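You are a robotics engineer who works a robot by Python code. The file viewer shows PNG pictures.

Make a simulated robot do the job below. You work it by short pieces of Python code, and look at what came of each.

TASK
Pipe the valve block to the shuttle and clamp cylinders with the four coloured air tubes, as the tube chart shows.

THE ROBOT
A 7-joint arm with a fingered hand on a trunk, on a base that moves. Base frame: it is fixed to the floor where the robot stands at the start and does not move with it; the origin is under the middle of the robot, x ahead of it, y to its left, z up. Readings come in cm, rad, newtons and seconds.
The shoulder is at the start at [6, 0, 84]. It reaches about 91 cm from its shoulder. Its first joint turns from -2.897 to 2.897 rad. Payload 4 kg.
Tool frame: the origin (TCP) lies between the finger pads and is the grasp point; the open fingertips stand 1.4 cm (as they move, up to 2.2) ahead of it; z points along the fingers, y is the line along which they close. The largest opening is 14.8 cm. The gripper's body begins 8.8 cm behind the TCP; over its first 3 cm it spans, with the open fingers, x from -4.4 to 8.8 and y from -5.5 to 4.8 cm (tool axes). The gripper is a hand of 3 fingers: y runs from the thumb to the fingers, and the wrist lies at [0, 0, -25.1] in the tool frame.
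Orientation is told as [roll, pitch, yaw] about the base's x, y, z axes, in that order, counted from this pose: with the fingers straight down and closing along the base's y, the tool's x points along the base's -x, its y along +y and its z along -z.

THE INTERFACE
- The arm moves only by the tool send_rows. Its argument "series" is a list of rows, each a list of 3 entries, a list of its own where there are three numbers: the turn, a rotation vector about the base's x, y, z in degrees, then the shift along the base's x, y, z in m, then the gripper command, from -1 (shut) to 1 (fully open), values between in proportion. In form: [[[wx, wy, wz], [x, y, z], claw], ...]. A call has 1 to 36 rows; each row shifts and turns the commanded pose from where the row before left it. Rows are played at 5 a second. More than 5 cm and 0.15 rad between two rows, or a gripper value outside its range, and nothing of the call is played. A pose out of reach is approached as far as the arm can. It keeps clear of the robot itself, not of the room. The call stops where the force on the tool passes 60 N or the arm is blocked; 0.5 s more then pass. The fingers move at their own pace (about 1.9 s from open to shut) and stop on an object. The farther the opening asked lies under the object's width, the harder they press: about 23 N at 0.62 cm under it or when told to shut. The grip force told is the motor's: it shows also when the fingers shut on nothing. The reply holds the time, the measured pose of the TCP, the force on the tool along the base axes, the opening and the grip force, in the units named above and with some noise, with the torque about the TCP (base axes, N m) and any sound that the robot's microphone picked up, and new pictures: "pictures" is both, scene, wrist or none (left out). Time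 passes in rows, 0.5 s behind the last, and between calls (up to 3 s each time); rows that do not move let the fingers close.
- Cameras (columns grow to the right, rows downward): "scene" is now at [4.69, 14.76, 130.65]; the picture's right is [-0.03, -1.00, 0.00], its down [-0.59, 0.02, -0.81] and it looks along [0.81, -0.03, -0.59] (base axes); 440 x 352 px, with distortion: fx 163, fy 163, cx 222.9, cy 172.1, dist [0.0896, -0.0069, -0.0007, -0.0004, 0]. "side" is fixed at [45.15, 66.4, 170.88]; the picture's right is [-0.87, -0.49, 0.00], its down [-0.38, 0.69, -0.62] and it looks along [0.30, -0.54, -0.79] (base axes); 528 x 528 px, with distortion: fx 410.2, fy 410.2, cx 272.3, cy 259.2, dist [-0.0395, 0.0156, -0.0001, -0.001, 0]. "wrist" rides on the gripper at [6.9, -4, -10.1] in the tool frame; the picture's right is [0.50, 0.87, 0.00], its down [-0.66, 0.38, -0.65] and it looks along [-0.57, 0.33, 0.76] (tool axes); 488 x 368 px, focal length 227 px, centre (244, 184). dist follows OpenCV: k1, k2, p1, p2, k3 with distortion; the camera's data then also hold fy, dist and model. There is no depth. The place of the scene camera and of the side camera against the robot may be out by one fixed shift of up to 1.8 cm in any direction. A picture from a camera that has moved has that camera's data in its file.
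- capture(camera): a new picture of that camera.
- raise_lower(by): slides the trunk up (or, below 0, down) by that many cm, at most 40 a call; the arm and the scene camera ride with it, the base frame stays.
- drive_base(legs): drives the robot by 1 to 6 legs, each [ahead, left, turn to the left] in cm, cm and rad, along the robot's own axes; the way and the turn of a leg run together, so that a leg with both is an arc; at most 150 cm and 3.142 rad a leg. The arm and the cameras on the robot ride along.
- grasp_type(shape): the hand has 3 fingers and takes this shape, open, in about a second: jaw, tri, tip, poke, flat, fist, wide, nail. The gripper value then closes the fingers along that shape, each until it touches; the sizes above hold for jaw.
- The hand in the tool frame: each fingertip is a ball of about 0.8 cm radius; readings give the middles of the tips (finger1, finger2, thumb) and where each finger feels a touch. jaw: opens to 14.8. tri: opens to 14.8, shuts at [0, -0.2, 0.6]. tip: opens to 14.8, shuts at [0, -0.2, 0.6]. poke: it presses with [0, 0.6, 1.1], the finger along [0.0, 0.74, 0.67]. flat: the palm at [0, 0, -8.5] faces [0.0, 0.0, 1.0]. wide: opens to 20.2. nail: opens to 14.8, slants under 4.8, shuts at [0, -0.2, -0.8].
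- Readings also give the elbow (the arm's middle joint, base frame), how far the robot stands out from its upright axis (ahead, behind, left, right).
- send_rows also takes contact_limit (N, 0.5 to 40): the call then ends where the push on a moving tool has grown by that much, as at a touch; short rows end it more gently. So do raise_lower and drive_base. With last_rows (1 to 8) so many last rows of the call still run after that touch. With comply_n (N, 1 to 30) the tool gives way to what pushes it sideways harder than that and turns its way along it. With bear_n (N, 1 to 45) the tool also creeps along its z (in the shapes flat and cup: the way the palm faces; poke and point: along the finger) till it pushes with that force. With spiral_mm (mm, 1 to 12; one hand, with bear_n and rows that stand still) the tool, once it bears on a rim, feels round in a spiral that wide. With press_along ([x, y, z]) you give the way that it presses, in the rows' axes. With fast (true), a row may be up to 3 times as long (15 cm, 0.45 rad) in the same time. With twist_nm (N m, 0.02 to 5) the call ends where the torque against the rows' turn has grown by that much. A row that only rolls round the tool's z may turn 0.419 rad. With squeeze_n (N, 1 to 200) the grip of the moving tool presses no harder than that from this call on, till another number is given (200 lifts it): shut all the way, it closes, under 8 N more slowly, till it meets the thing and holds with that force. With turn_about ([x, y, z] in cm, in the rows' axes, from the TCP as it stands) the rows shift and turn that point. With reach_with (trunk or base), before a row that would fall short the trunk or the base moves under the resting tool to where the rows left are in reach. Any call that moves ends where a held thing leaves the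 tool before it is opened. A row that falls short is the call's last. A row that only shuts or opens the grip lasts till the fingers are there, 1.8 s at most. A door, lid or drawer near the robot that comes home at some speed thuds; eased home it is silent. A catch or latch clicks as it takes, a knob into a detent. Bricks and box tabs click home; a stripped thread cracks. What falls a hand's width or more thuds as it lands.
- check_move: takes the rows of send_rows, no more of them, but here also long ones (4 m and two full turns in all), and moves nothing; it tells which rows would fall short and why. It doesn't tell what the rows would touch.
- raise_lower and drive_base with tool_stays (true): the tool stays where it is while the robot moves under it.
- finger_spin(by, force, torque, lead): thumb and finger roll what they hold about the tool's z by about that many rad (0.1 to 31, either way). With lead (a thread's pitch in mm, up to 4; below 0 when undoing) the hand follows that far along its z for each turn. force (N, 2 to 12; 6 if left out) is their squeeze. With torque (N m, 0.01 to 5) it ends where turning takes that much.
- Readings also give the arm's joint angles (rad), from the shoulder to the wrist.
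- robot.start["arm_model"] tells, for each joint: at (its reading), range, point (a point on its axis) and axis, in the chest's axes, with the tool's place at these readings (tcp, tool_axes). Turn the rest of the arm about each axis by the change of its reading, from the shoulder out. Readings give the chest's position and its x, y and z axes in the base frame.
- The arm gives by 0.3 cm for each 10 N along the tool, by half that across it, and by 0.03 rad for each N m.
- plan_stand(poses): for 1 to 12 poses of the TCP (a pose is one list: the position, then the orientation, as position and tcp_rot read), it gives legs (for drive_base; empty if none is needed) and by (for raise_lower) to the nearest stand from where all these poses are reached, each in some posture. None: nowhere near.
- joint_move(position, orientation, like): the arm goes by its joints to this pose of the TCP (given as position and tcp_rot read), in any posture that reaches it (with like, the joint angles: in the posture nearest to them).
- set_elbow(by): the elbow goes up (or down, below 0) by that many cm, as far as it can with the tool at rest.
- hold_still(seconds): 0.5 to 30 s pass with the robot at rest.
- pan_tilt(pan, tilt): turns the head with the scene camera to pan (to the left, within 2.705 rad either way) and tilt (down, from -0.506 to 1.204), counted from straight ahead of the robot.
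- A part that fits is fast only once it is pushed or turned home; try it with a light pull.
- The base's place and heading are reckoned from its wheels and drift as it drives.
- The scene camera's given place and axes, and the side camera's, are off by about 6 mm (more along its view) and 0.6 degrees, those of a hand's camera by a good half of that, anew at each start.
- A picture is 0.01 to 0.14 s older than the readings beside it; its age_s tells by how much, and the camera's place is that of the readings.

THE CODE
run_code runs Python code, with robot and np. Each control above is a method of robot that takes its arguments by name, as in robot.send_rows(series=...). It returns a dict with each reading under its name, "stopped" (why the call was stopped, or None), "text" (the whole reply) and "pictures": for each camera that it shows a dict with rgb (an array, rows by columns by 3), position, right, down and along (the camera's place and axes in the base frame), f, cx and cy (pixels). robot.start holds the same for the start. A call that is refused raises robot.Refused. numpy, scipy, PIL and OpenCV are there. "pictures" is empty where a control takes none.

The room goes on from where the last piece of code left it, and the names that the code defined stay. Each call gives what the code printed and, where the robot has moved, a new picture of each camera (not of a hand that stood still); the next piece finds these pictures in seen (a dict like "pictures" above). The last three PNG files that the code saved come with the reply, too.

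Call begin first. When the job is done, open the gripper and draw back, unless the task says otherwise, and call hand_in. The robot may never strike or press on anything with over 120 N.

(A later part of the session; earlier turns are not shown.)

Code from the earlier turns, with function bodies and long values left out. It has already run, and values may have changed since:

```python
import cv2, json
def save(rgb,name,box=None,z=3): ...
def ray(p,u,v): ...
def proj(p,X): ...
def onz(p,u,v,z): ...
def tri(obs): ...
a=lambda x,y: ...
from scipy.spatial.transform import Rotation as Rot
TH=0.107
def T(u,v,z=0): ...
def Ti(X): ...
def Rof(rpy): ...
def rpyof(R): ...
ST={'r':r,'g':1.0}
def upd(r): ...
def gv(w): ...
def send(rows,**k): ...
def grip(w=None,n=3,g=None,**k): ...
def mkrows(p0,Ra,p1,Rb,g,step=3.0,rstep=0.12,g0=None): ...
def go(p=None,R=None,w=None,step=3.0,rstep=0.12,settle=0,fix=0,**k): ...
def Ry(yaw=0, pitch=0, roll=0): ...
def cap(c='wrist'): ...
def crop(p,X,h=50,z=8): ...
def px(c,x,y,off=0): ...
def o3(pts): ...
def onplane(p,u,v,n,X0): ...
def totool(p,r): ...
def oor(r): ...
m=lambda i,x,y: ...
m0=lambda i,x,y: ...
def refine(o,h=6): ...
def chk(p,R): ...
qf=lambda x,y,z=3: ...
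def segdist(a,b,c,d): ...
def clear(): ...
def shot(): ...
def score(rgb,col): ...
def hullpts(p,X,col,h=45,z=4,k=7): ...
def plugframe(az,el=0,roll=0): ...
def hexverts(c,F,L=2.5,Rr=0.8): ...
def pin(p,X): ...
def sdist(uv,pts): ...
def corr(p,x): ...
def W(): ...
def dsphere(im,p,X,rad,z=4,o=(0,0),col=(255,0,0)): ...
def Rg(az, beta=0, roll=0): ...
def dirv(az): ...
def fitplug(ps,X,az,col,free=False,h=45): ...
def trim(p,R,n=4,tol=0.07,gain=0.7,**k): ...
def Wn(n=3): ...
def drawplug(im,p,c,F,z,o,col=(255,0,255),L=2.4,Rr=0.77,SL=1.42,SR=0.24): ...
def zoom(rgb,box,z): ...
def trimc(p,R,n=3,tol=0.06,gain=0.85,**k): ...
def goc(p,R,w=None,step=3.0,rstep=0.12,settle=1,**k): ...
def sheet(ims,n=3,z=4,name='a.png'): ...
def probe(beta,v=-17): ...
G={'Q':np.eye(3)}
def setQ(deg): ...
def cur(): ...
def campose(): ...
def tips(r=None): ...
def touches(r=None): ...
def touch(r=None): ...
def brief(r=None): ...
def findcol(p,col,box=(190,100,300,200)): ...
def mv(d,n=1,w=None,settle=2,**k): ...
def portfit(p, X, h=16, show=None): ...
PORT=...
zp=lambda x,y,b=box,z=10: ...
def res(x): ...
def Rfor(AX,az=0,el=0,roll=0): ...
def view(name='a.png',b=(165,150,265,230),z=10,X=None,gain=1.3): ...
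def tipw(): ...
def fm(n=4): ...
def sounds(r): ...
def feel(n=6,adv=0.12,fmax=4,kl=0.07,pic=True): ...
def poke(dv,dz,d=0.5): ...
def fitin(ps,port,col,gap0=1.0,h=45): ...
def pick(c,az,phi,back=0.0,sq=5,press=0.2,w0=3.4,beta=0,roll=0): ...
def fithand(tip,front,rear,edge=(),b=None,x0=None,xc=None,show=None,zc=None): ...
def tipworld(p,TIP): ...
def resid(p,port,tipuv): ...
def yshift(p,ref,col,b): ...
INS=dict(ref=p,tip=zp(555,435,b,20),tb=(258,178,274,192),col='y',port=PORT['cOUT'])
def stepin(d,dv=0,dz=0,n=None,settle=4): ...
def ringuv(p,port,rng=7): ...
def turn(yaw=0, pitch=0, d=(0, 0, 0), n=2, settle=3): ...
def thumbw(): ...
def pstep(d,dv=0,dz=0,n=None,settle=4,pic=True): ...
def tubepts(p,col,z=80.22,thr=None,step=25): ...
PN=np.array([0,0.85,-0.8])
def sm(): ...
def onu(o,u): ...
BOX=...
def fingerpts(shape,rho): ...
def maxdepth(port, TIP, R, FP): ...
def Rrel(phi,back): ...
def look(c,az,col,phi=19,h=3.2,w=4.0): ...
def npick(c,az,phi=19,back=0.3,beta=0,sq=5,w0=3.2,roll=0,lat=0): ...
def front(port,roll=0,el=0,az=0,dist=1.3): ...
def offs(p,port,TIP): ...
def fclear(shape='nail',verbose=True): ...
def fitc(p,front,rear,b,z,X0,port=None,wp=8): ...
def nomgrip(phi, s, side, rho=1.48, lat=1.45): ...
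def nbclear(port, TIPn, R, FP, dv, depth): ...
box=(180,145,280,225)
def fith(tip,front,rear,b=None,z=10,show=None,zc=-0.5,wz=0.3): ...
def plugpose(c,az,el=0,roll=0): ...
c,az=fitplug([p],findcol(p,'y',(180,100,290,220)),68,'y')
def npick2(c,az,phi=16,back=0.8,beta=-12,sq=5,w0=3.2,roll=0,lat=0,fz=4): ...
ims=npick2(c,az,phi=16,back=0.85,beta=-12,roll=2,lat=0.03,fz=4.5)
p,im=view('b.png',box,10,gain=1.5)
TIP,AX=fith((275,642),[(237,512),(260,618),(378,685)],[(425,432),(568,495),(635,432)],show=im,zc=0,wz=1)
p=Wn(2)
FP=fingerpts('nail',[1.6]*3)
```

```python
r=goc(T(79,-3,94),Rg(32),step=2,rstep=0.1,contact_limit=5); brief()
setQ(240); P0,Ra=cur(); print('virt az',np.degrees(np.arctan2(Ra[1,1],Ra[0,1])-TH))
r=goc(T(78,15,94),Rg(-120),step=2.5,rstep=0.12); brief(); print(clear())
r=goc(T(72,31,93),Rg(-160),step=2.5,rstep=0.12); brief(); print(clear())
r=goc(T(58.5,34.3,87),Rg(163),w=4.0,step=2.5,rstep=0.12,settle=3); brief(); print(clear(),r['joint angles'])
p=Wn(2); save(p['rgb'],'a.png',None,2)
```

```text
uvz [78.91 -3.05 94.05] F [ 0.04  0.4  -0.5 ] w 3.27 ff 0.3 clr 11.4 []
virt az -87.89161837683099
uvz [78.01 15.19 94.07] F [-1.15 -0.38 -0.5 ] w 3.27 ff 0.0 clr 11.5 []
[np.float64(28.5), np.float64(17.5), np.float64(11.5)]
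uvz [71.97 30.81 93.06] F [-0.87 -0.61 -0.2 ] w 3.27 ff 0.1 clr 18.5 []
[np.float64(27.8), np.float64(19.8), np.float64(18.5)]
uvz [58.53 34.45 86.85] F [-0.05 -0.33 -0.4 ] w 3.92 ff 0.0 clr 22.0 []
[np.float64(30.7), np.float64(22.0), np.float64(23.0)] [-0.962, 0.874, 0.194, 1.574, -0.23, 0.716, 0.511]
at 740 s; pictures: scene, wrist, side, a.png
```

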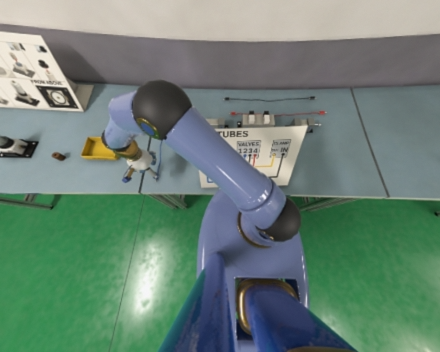

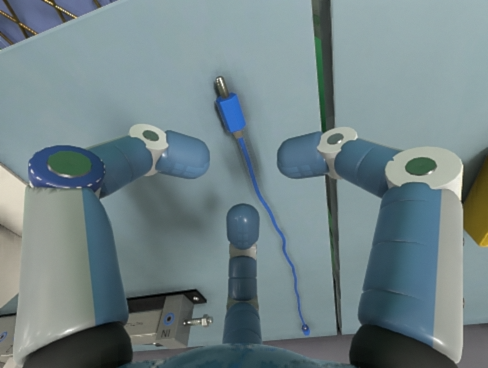

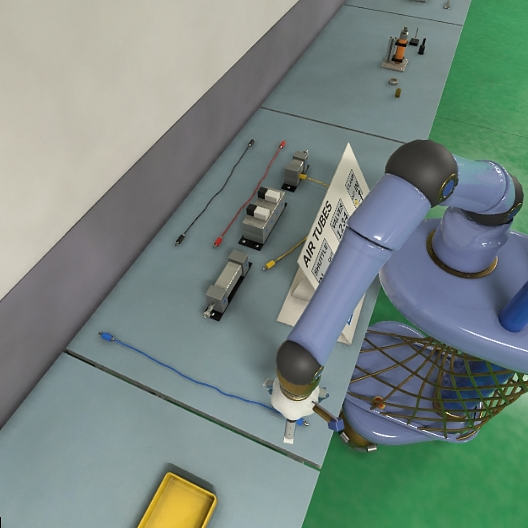

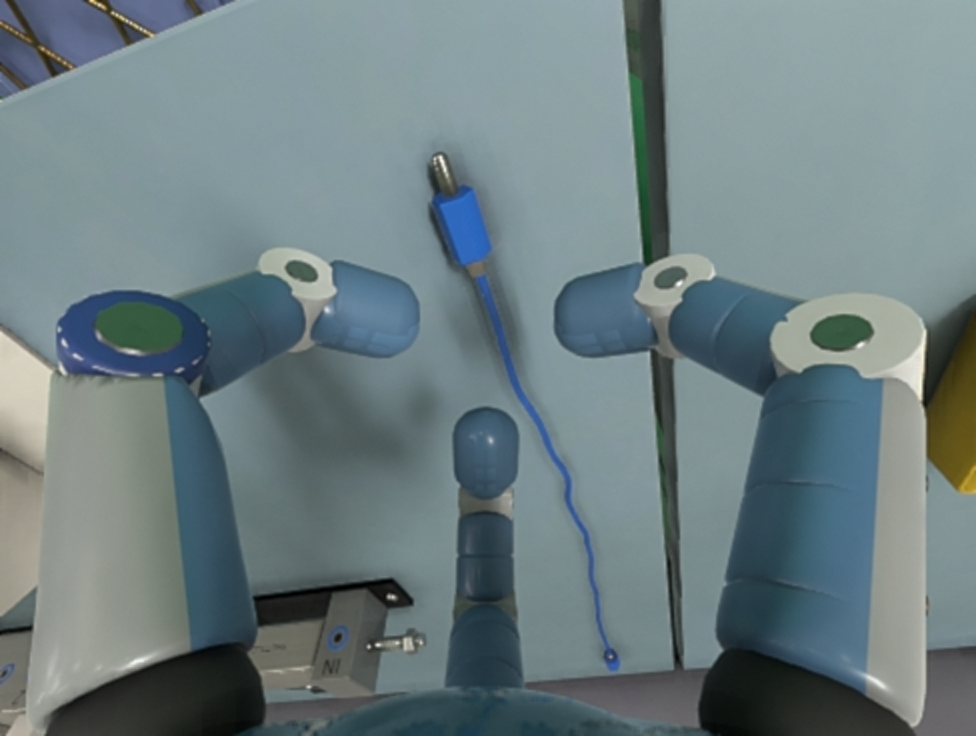

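```python
INS['col']='b'
c,az=fitplug([p],findcol(p,'b',(190,60,280,140)),180,'b')
ims=npick(c,az,phi=19,back=0.1)
r=mv([0,0,0.8],2); ims.append(sm()); r=mv([0,0,2.0],3,settle=3); brief(); touch(); ims.append(sm())
sheet(ims,3,3)
```

```text
plug [57.37 33.82 80.75] az 179.7 el 0.0 roll -14.8 rms 0.42
uvz [58.   33.43 80.34] F [-0.57 -0.18 -0.24] w 3.16 ff 0.0 clr 19.4 []
plug [57.34 33.75 80.75] az 180.3 el 0.0 roll -4.6 rms 0.45
   err [0.3  0.04 0.  ]
uvz [58.24 33.61 79.94] F [-0.42 -0.16  1.4 ] w 3.22 ff 0.1 clr 19.2 ['stopped in row 6: the force on the tool changed by as much as was aske']
   tips [[-2.12, 1.17, -0.76], [-0.0, -2.39, -0.75], [2.05, 1.16, -0.88]] touch [None, [-0.32, -2.05, -0.05], [2.06, 1.25, -0.04]]
uvz [58.25 33.61 79.98] F [ 0.19 -0.14  0.55] w 1.9 ff 3.5 clr 19.2 []
   tips [[-1.45, 0.89, -0.91], [0.2, -1.54, -0.93], [1.62, 0.88, -0.9]] touch [[-0.95, 0.66, -0.7], [-0.23, -1.01, -0.79], [0.9, 1.14, -0.73]]
uvz [58.36 33.51 82.84] F [-0.12 -0.15 -0.11] w 1.6 ff 3.4 clr 20.1 []
   tips [[-1.44, 0.85, -0.77], [0.19, -1.4, -0.86], [1.43, 0.82, -0.75]] touch [[-0.78, 0.54, -0.52], [-0.19, -0.81, -0.7], [0.71, 0.93, -0.19]]
at 753 s; pictures: scene, wrist, side, a.png
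```

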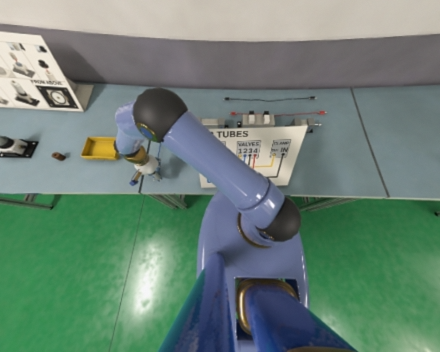

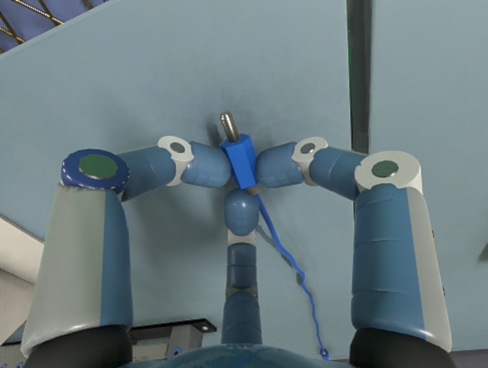

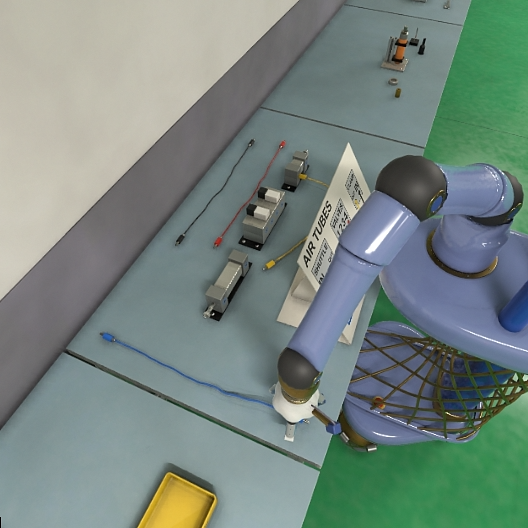

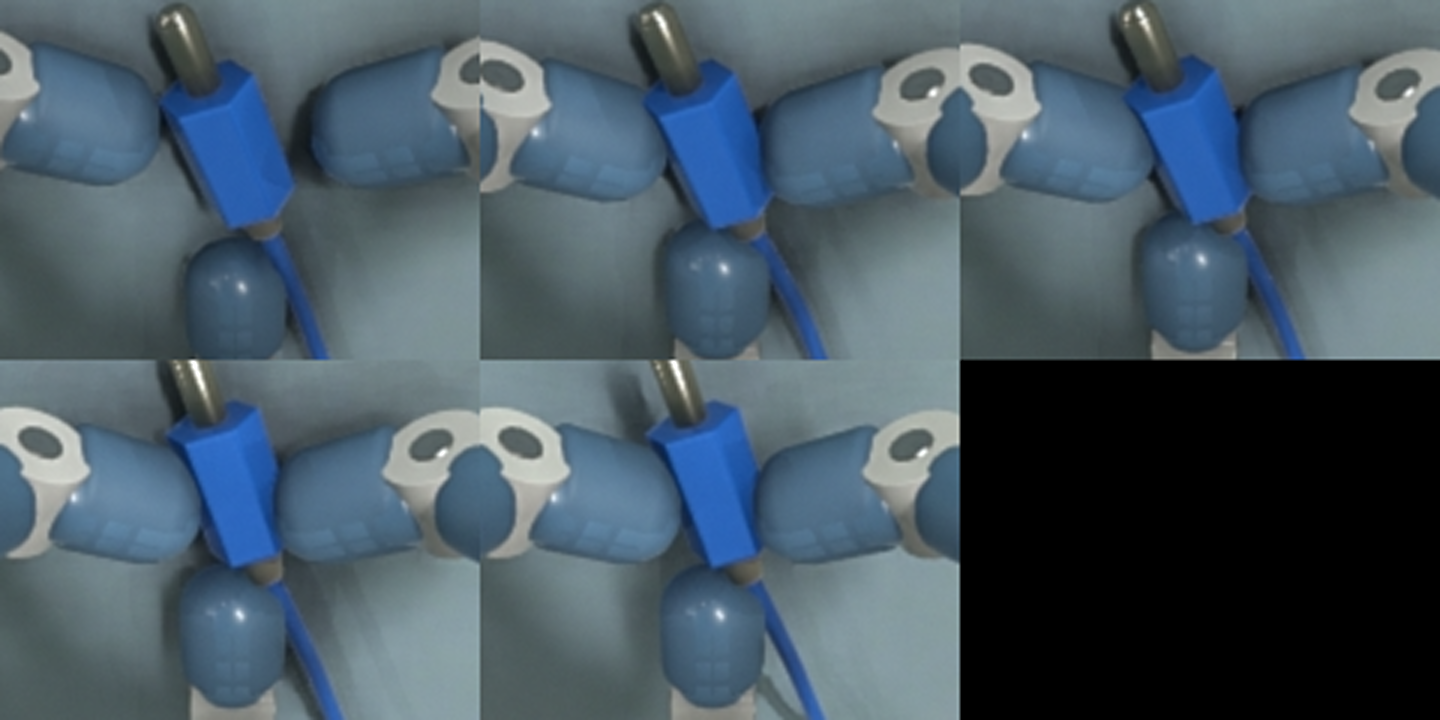

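```python
TIP,AX=nomgrip(17,2.55,1,rho=1.6)
for (u,v,a) in ((59,31,205),(63,28,235),(69,26,265),(75.5,20.5,295)):
    r=goc(*plugpose(T(u,v,84),a),step=1.0,rstep=0.1,contact_limit=5); brief()
    if r['stopped'] or oor(r): break
print(r['joint angles']); touch()
s=cap('side'); save(s['rgb'],'b.png',(80,220,380,480),3)
```

```text
uvz [60.11 31.25 83.49] F [-0.49 -0.85  0.1 ] w 1.6 ff 3.6 clr 17.6 []
uvz [63.99 28.65 83.62] F [ 1.32 -0.85 -0.6 ] w 1.6 ff 3.1 clr 14.3 []
uvz [69.36 26.79 83.35] F [-0.6   0.06 -0.2 ] w 1.59 ff 3.7 clr 11.4 []
uvz [75.32 21.6  83.76] F [ 0.4  -0.04  0.3 ] w 1.54 ff 4.0 clr 10.1 []
[-0.276, 1.056, 0.623, 1.532, -0.784, 0.812, -1.546]
   tips [[-1.44, 0.85, -0.77], [0.19, -1.4, -0.86], [1.43, 0.82, -0.75]] touch [[-0.89, 0.69, -0.49], [-0.19, -0.83, -0.67], [0.67, 0.98, -0.17]]
at 764 s; pictures: scene, wrist, side, b.png
```

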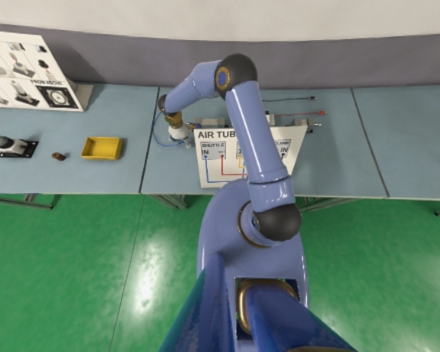

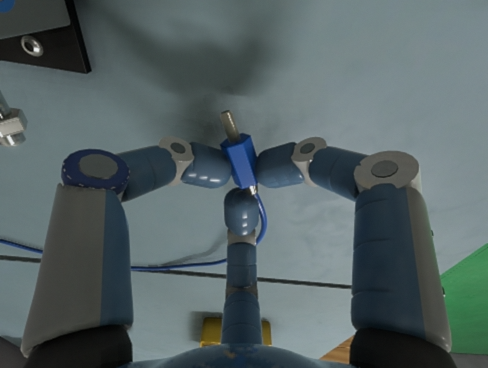

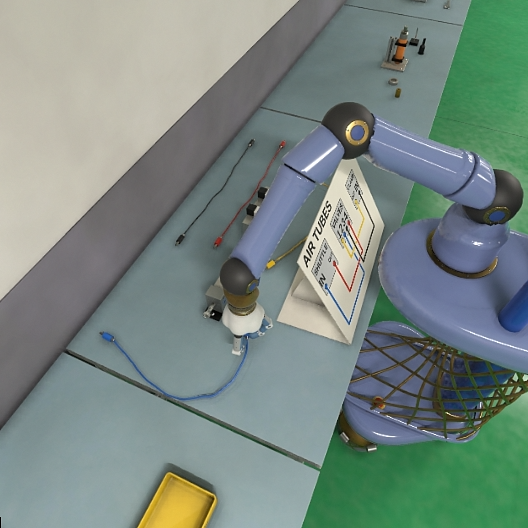

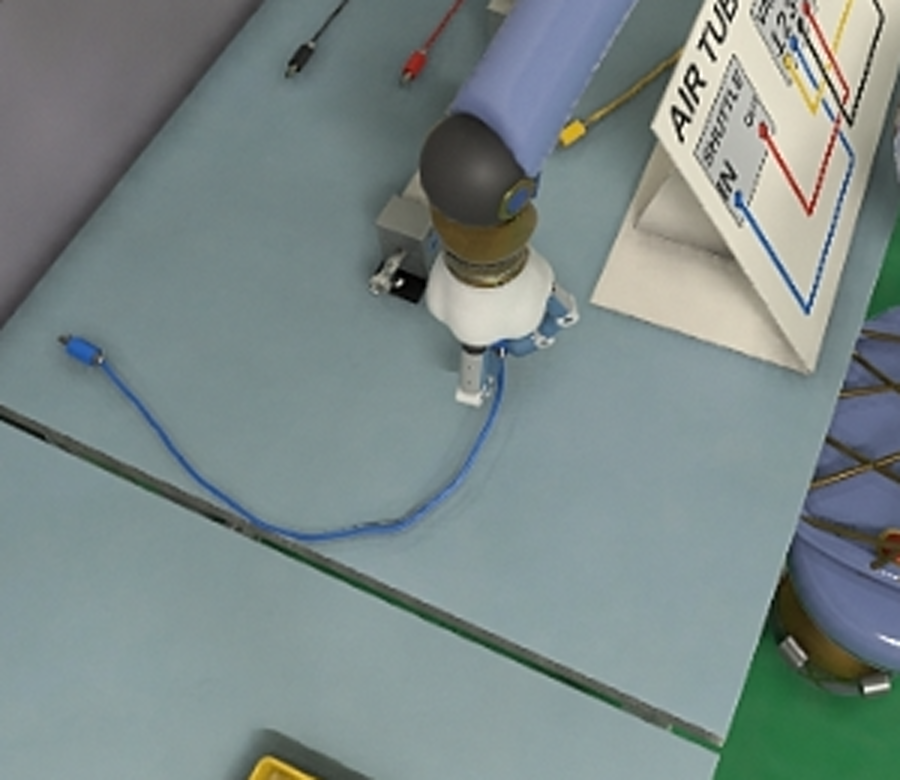

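```python
r=goc(*plugpose(T(75.5,19.0,82.5),305),step=0.8,rstep=0.1,contact_limit=4); brief()
r=goc(*plugpose(T(75.5,19.0,81.2),305),step=0.4,settle=2,contact_limit=3); brief()
r=mv([0,0,-0.9],9,contact_limit=1.5); brief(); touch()
r=grip(3.4,n=5); brief()
r=mv([0,0,4],4,settle=2); brief()
setQ(0)
r=goc(T(75,20,84.5),Rg(-40),w=4.0,step=1.0,rstep=0.12,settle=3); brief(); print(r['joint angles'])
p=Wn(2); save(p['rgb'],'a.png',None,2)
c,az=fitplug([p],findcol(p,'b',(200,90,300,190)),-58,'b')
```

```text
uvz [75.33 20.06 82.02] F [-0.02  0.71  0.1 ] w 1.54 ff 3.9 clr 8.7 []
uvz [75.1  20.17 80.72] F [ 0.28 -0.01 -0.34] w 1.53 ff 4.1 clr 7.9 []
uvz [75.1  20.08 80.25] F [-0.54  0.56  1.9 ] w 1.5 ff 5.7 clr 7.8 ['stopped in row 6: the force on the tool changed by as much as was aske']
   tips [[-1.36, 0.76, -0.78], [0.06, -1.3, -0.87], [1.38, 0.76, -0.88]] touch [[-0.82, 0.53, -0.53], [-0.24, -0.95, -0.47], [0.8, 0.87, -0.31]]
uvz [75.1 20.1 80.2] F [0.24 0.06 0.22] w 3.35 ff 0.0 clr 7.8 []
uvz [75.15 20.07 84.27] F [0.16 0.55 0.54] w 3.35 ff 0.1 clr 10.0 []
uvz [74.97 20.02 84.49] F [-0.56  0.36 -0.2 ] w 3.8 ff 0.0 clr 8.0 ['out of reach, approached as far as the arm can: row 14 (row 14: joint ']
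uvz [74.97 20.02 84.49] F [-0.56  0.36 -0.2 ] w 3.8 ff 0.0 clr 8.0 ['out of reach, approached as far as the arm can: row 14 (row 14: joint ']
[0.105, 1.531, 1.386, 1.597, -1.532, 1.382, -3.016]
plug [74.46 19.1  80.75] az -73.7 el 0.0 roll -4.5 rms 0.33
at 775 s; pictures: scene, wrist, side, a.png
```

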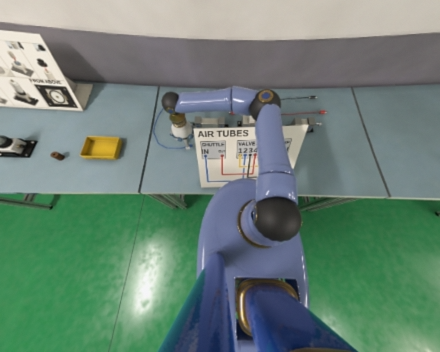

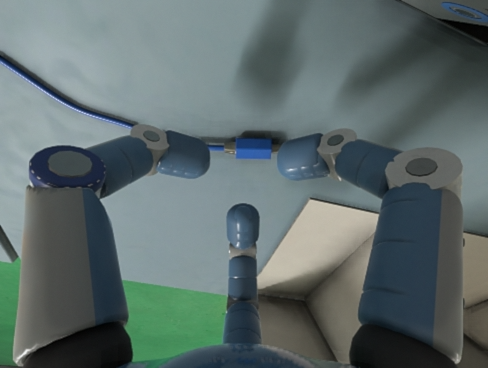

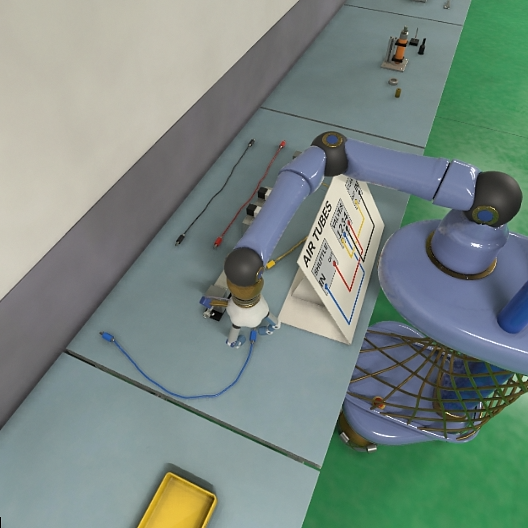

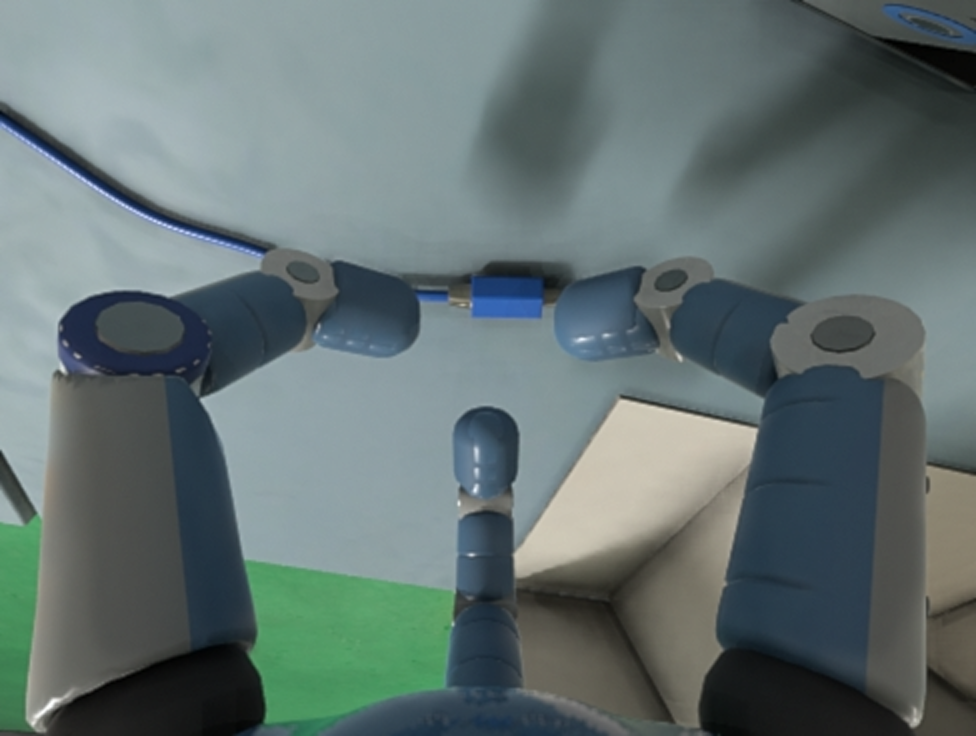

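```python
def vaz():
    P0,Ra=cur(); return np.degrees(np.arctan2(Ra[1,1],Ra[0,1])-TH)
print(clear(),vaz(),Ti(ST['r']['elbow']))
r=mv([0,1,7],4); 
a=vaz()
for k in range(4):
    a-=(vaz()%360+57 if k==0 else 0)*0
a0=vaz()%360
for a in np.linspace(a0,-57,6)[1:]:
    r=goc(T(75,21,91),Rg(a),step=2,rstep=0.14); print(round(a),clear(),Ti(r['elbow']),r['joint angles'])
    if r['stopped'] or oor(r): break
```

```text
[np.float64(9.4), np.float64(8.0), np.float64(10.8)] -102.00900365091347 [ 68.64 -11.34 115.4 ]
195 [np.float64(8.1), np.float64(8.1), np.float64(11.5)] [ 68.63 -10.76 114.1 ] [0.089, 1.525, 1.613, 1.562, -1.524, 1.614, -1.923]
132 [np.float64(9.3), np.float64(9.4), np.float64(11.6)] [ 68.42 -10.71 115.37] [0.086, 1.52, 1.6, 1.573, -1.522, 1.6, -0.803]
69 [np.float64(9.1), np.float64(9.2), np.float64(11.2)] [ 68.59 -11.19 115.13] [0.098, 1.503, 1.585, 1.578, -1.501, 1.585, 0.278]
6 [np.float64(10.3), np.float64(10.5), np.float64(11.5)] [ 68.63 -10.95 116.44] [0.087, 1.477, 1.552, 1.573, -1.473, 1.553, 1.389]
-57 [np.float64(11.0), np.float64(11.2), np.float64(11.5)] [ 68.57 -10.75 117.2 ] [0.087, 1.445, 1.527, 1.574, -1.447, 1.529, 2.48]
at 788 s; pictures: scene, wrist, side
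```

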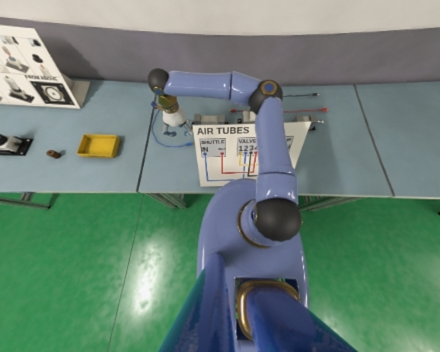

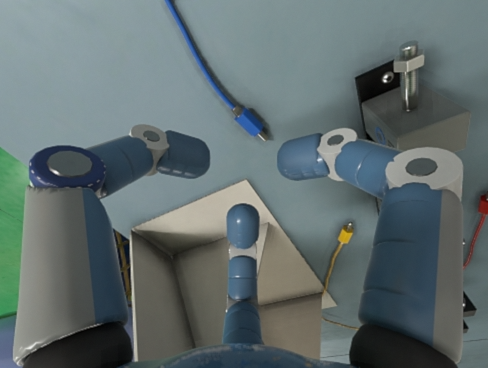

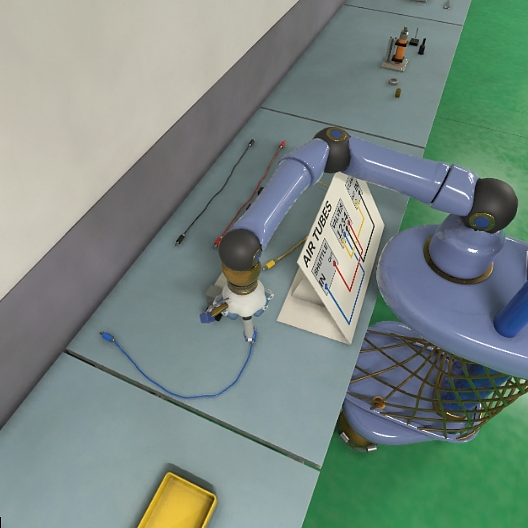

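```python
print(ST['r']['chest position'],ST['r']['trunk travel left (down, up)'] if 'trunk travel left (down, up)' in ST['r'] else '')
r=upd(robot.set_elbow(by=20)); print(clear(),Ti(r['elbow']),r['joint angles'],r['chest position'],r['stopped'])
dz=115.2-r['chest position'][2]
if dz>0.5:
    r=upd(robot.raise_lower(by=float(dz),tool_stays=True)); print(clear(),Ti(r['elbow']),r['joint angles'],r['chest position'],r['stopped'])
brief()
```

```text
[29.86, -8.38, 112.89] [-56.7, 2.3]
[np.float64(28.7), np.float64(14.8), np.float64(11.3)] [ 55.86   3.01 135.54] [-0.6, 0.747, 0.117, 1.58, -0.11, 0.82, 1.756] [30.07, -8.37, 113.13] None
[np.float64(29.5), np.float64(14.9), np.float64(11.4)] [ 56.25   3.68 136.33] [-0.609, 0.785, 0.105, 1.581, -0.108, 0.78, 1.756] [29.94, -8.45, 115.22] None
uvz [74.87 20.98 90.87] F [0.72 1.13 0.1 ] w 3.8 ff 0.0 clr 11.4 []
at 791 s; pictures: scene, wrist, side
```

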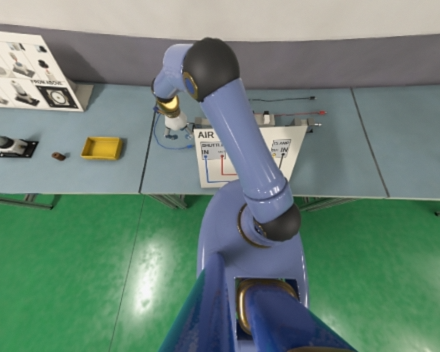

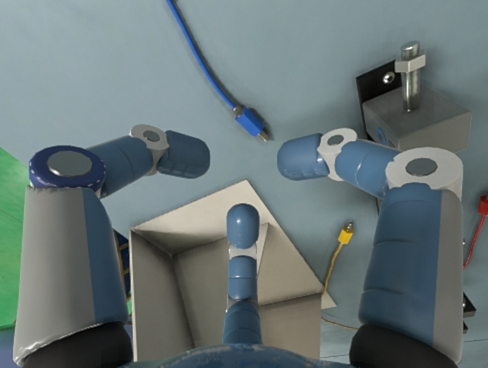

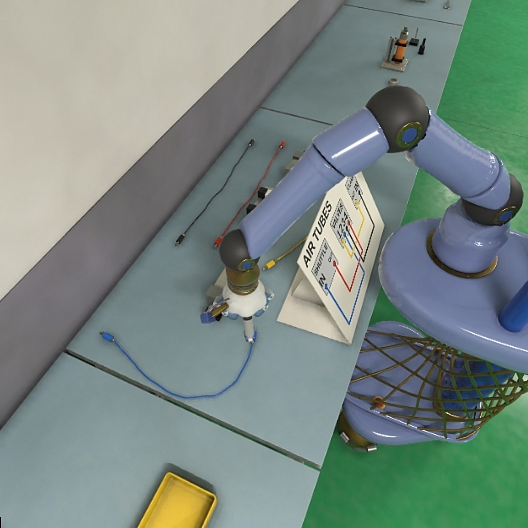

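```python
r=goc(np.r_[c[:2],84.5]-dirv(az)*0.8,Rg(az+14),w=3.4,step=1.2,settle=3,contact_limit=4); brief()
p=Wn(2); c,az=fitplug([p],findcol(p,'b',(200,100,290,200)),az,'b')
ims=npick2(c,az,phi=13,back=0.45,beta=-9,fz=3.5)
r=mv([0,0,0.8],2); ims.append(sm()); r=mv([0,0,2.0],3,settle=3); brief(); touch(); ims.append(sm())
sheet(ims,3,3)
box=(210,140,310,220); p,im=view('b.png',box,10,gain=1.5); print(clear())
```

```text
uvz [74.38 19.89 84.5 ] F [ 0.14 -0.11  0.2 ] w 3.33 ff 0.0 clr 9.9 []
plug [74.45 19.1  80.75] az -73.0 el 0.0 roll 1.4 rms 0.34
[np.float64(26.6), np.float64(10.3), np.float64(12.4)]
uvz [74.02 20.26 80.9 ] F [ 0.08 -0.44  0.03] w 3.26 ff 0.0 clr 9.6 []
plug [74.53 19.18 80.75] az -73.5 el 0.0 roll -0.4 rms 0.58
   err [ 0.06 -0.06  0.  ]
   z 80.67 [-0.08 -0.22 -0.22] --- [-0.8  -0.85 -0.8 ]
   z 80.57 [-0.03  0.17  0.11] --- [-0.8  -0.85 -0.8 ]
   z 80.44 [ 0.41 -0.3  -0.03] --- [-0.8  -0.85 -0.8 ]
   z 80.13 [0.46 0.81 1.95] --x [-0.8  -0.85 -0.8 ]
   z 80.12 [-0.46  0.45  4.02] --x [-0.8  -0.85 -0.87]
uvz [74.01 20.25 80.2 ] F [ 0.53 -0.47  1.9 ] w 1.36 ff 5.0 clr 9.3 []
   tips [[1.39, 0.68, -0.88], [-1.29, 0.57, -0.74], [-0.02, -1.34, -0.86]] touch [[0.86, 0.59, -0.49], [-0.76, 0.69, -0.28], None]
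uvz [73.95 20.3  82.84] F [-0.04  0.06 -0.41] w 1.31 ff 4.8 clr 10.7 []
   tips [[1.39, 0.68, -0.88], [-1.31, 0.49, -0.82], [-0.02, -1.34, -0.86]] touch [[0.95, 0.55, -0.51], [-0.64, 0.6, -0.21], None]
[np.float64(26.9), np.float64(10.7), np.float64(12.4)]
at 815 s; pictures: scene, wrist, side, a.png, b.png
```

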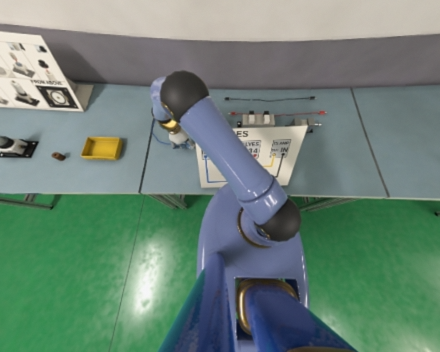

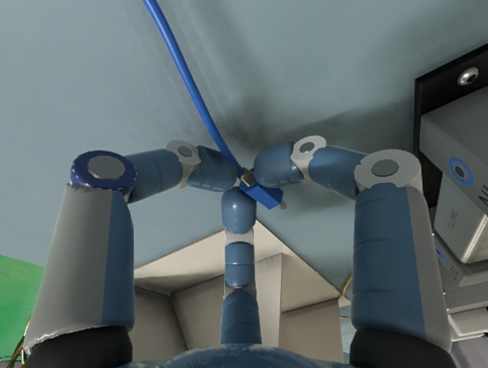

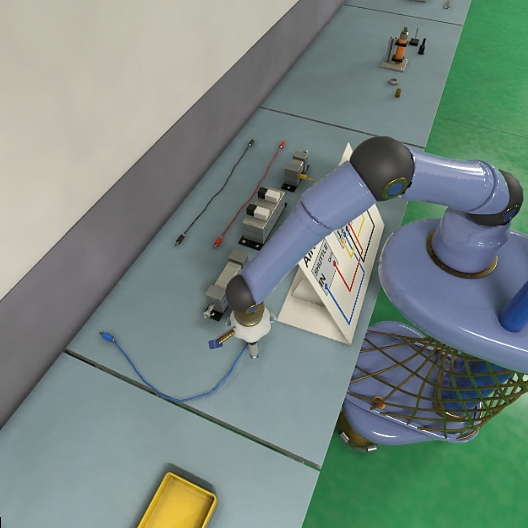

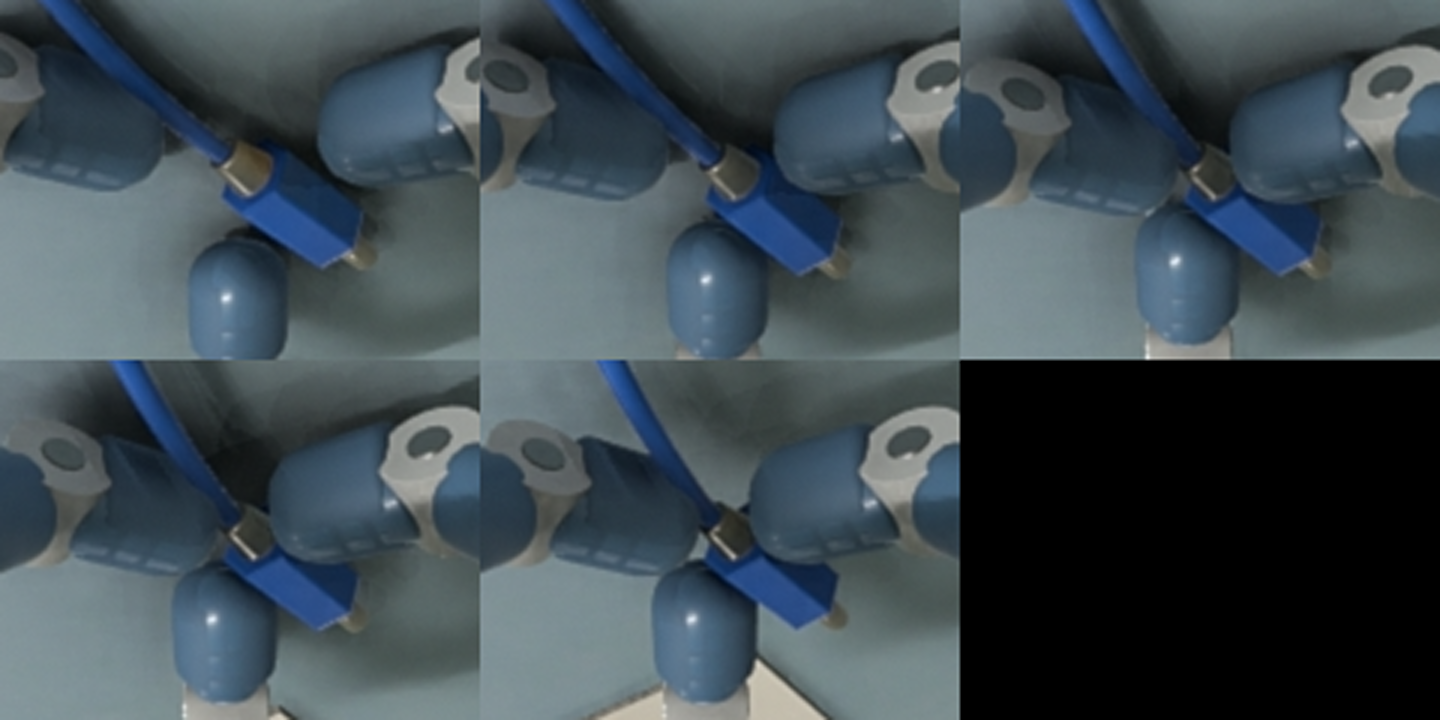

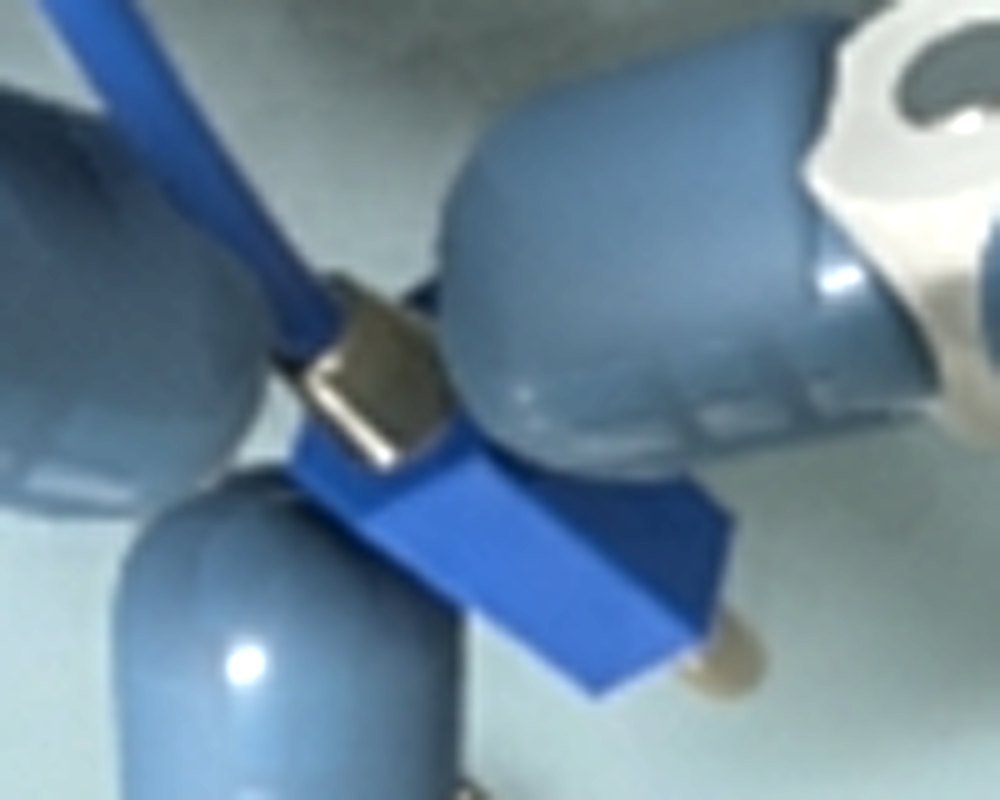

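```python
TIP,AX=fith((725,657),[(738,522),(706,640),(597,697)],[(480,452),(365,523),(288,462)],show=im,zc=-0.2,wz=1)
FP=fingerpts('nail',[1.55,1.45,1.34])
print([(ro,round(float(maxdepth(PORT['v2'],TIP,Rfor(AX,0,0,ro),FP)),2)) for ro in (0,-10,-15,-20,-25,-30,-35,-40)])
for ro in (0,-15,-25,-35):
    R=Rfor(AX,0,0,ro); P=PORT['v2']-R@TIP; print(ro,Ti(P),Ti(P-25.1*R[:,2]),'cam',Ti(P+R@G['CT']['position']))
```

```text
c [-0.23  1.35 -0.24] yaw(+right) 22.3 pitch(+down) 11.2 roll -1.0 +- [0.07 0.06 0.1  0.46 0.54 0.88] rms 0.13 tip [-1.21  3.75  0.27] s [3.98 3.14 5.29] lat [1.31 1.41 0.83]
[(0, -0.22), (-10, -0.01), (-15, 0.06), (-20, 0.12), (-25, 0.17), (-30, 0.23), (-35, 0.25), (-40, 0.28)]
0 [ 80.24 -15.38  83.79] [ 75.35 -16.33 108.39] cam [ 72.21 -10.92  92.49]
-15 [ 80.24 -15.5   83.88] [ 75.35 -10.05 107.89] cam [72.21 -8.95 91.13]
-25 [ 80.24 -15.56  83.96] [ 75.35  -6.03 106.66] cam [72.21 -7.85 89.95]
-35 [ 80.24 -15.62  84.04] [ 75.35  -2.29 104.74] cam [72.21 -6.98 88.61]
at 815 s; pictures: a.png
```

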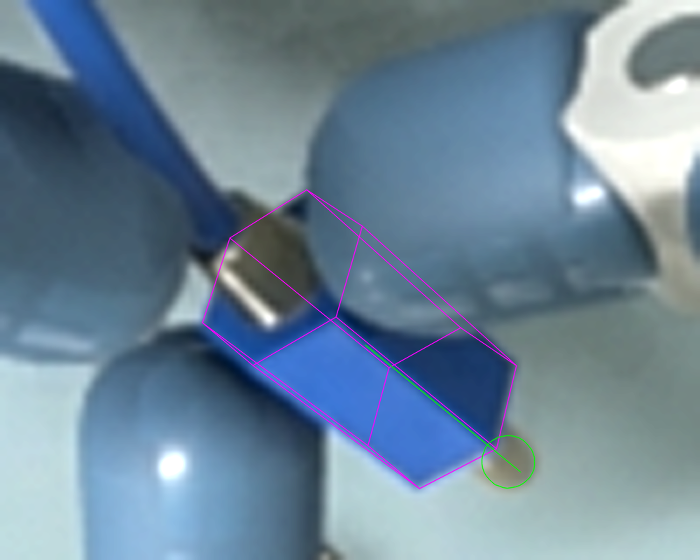

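```python
print(ims[0].shape)
save(np.hstack([np.clip(zoom(i,(50,30,140,110),8)*1.5,0,255).astype(np.uint8) for i in (ims[0],ims[4])]),'a.png',None,1)
CTv=G['CT']
for yaw,pit in((13,9),(22.3,11.2)):
    F=plugframe(np.pi/2+np.radians(yaw),np.radians(pit)); a=pin(CTv,np.array([[-0.23,1.35,-0.24]])+np.array([[-2.04],[2.39]])*F[:,0]); d=a[1]-a[0]; print(a,np.degrees(np.arctan2(d[1],d[0])),np.hypot(*d))
```

```text
(120, 160, 3)
[[235.39 173.3 ]
 [287.15 203.67]] 30.39592169425995 60.01276626344332
[[240.11 171.04]
 [281.92 205.32]] 39.35239413432553 54.06171343264389
at 815 s; pictures: a.png
```

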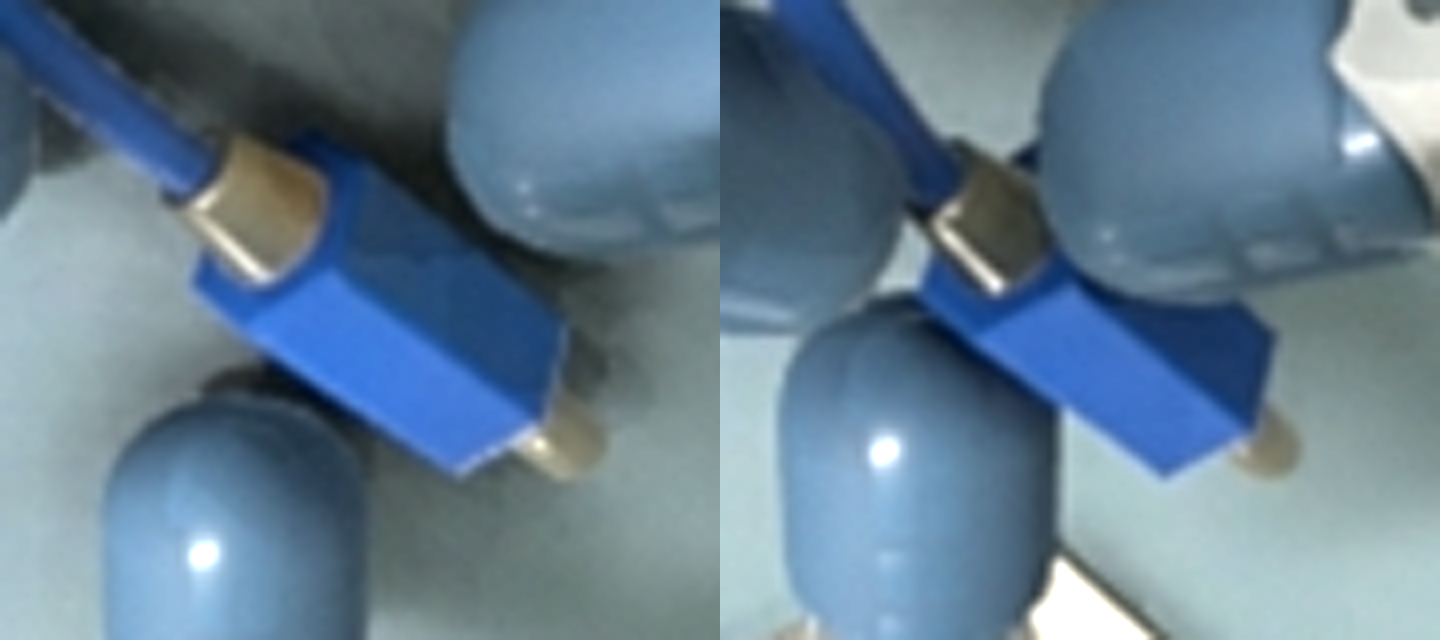

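```python
ims=[]
for (u,v,a) in ((76,12,-55),(76.3,3,-50),(76.5,-6,-45),(77,-14,-40)):
    r=goc(T(u,v,84.3),Rg(a),step=1.0,rstep=0.1,contact_limit=4,settle=2); brief(); ims.append(sm())
    if r['stopped'] or oor(r): break
print(r['joint angles'],clear()); touch(); sheet(ims,4,2)
s=cap('side'); save(s['rgb'],'b.png',(80,180,380,440),3)
```

```text
uvz [76.11 12.14 84.37] F [-0.18  0.22 -0.17] w 1.3 ff 4.6 clr 9.1 []
uvz [76.35  3.27 84.19] F [ 0.01 -0.32  0.32] w 1.3 ff 4.9 clr 9.1 []
uvz [76.63 -6.   84.29] F [ 0.36 -0.28 -0.02] w 1.3 ff 4.9 clr 9.0 []
uvz [ 76.92 -13.92  84.21] F [-0.02 -0.41 -0.05] w 1.3 ff 5.0 clr 9.0 []
[0.215, 0.761, 0.187, 1.97, -0.297, 0.44, 0.888] [np.float64(28.6), np.float64(9.4), np.float64(9.0)]
   tips [[1.39, 0.68, -0.88], [-1.31, 0.49, -0.82], [-0.02, -1.34, -0.86]] touch [[0.83, 0.65, -0.45], [-0.61, 0.5, -0.21], None]
at 835 s; pictures: scene, wrist, side, a.png, b.png
```

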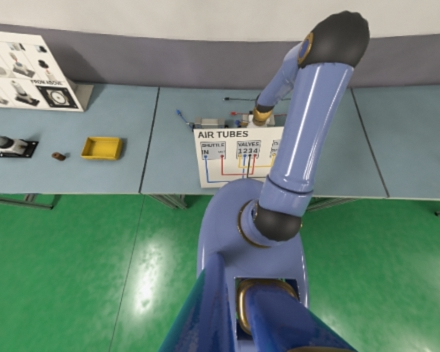

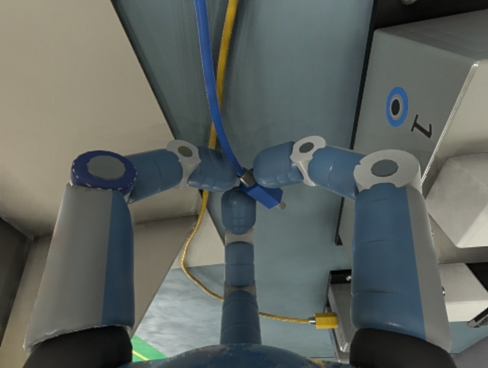

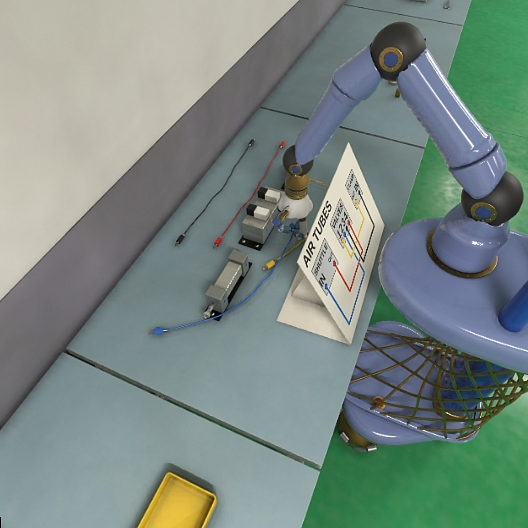

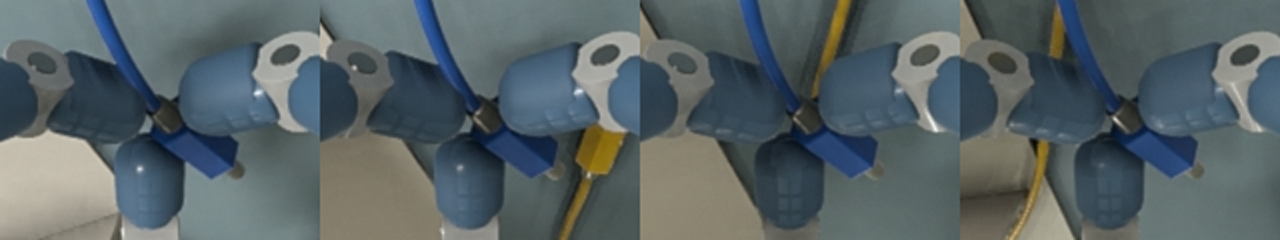

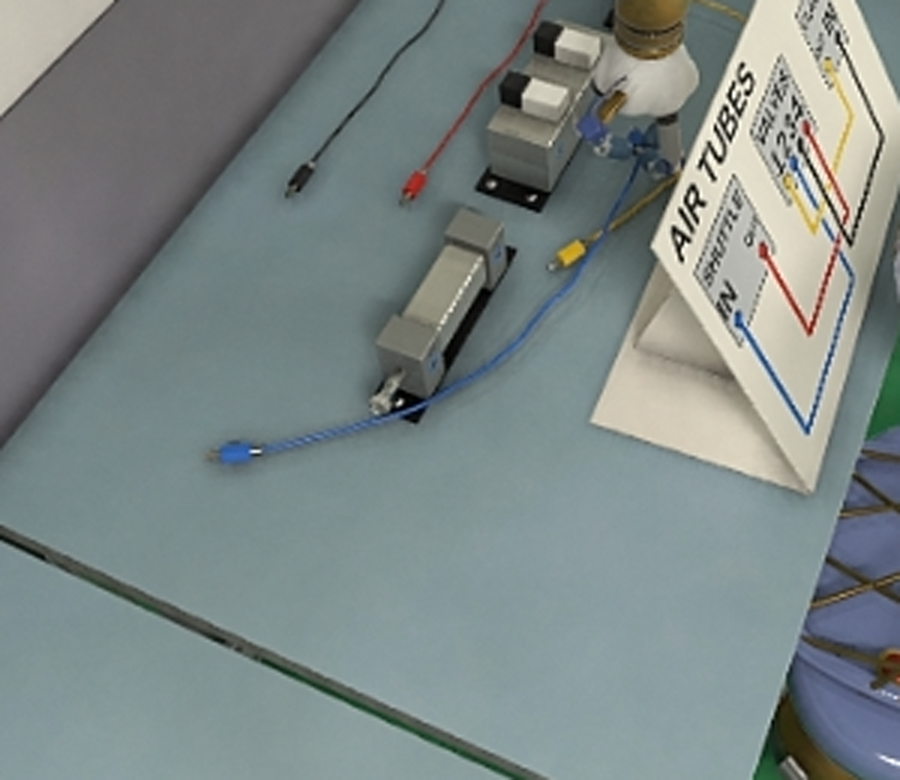

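```python
def clr_at(P0,Ra,rho,shape='nail'):
    FP=fingerpts(shape,rho); X=np.array([Ti(P0+Ra@x) for x in FP[:,:3]]); out=[]
    for k in range(3):
        s=slice(27*k,27*k+27); out.append(round(float(min((np.linalg.norm(np.maximum(0,np.maximum(np.array(b_[0::2])-X[s],X[s]-np.array(b_[1::2]))),axis=1)-FP[s,3]).min() for b_ in BOX)),2))
    return out
TB=TIP-0.25*AX
for a in (-5,-10,-15,-20):
    R=Rg(a); P=T(84.6,-8.0,84.5)-R@TB
    print(a,Ti(P),clr_at(P,R,[1.55,1.45,1.34]),clr_at(P+T(0,-1.6,0),R,[1.55,1.45,1.34]))
R=Rg(-15); Pc=T(84.6,-7.7,84.5)-R@TB
r=goc(T(77.5,-8,84.6),R,step=1.0,contact_limit=4); brief()
r=goc(Pc-T(1.5,0,0),R,step=0.5,contact_limit=3,settle=3); brief()
p=Wn(2); b=(230,150,350,250); im=np.clip(zoom(p['rgb'],b,8)*1.4,0,255).astype(np.uint8)
def dline(im,p,pts,b,z,cl=(255,0,0)):
    q=pin(p,np.array(pts)); cv2.polylines(im,[np.round((q-b[:2]+.5)*z-.5).astype(np.int32)],False,cl,1,cv2.LINE_AA)
dline(im,p,[T(84.1,-8.6,80.3),T(84.1,-8.6,87.15),T(90,-8.6,87.15)],b,8); dline(im,p,[T(84.1,-8.6,84.5),T(85.1,-8.6,84.5)],b,8)
save(im,'a.png',None,1)
```

```text
-5 [81.19 -6.58 84.73] [2.18, -0.09, 3.93] [1.81, -0.12, 3.45]
-10 [81.33 -6.28 84.73] [2.17, 0.25, 3.99] [1.78, 0.2, 3.37]
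-15 [81.49 -6.   84.73] [2.21, 0.51, 4.06] [1.75, 0.51, 3.3]
-20 [81.67 -5.74 84.73] [2.27, 0.7, 4.13] [1.74, 0.7, 3.24]
uvz [77.41 -7.9  84.66] F [-0.08  0.21 -0.5 ] w 1.3 ff 5.0 clr 9.6 []
uvz [80.12 -5.62 84.77] F [ 0.55 -0.09 -0.42] w 1.3 ff 5.0 clr 12.3 []
at 842 s; pictures: scene, wrist, side, a.png
```

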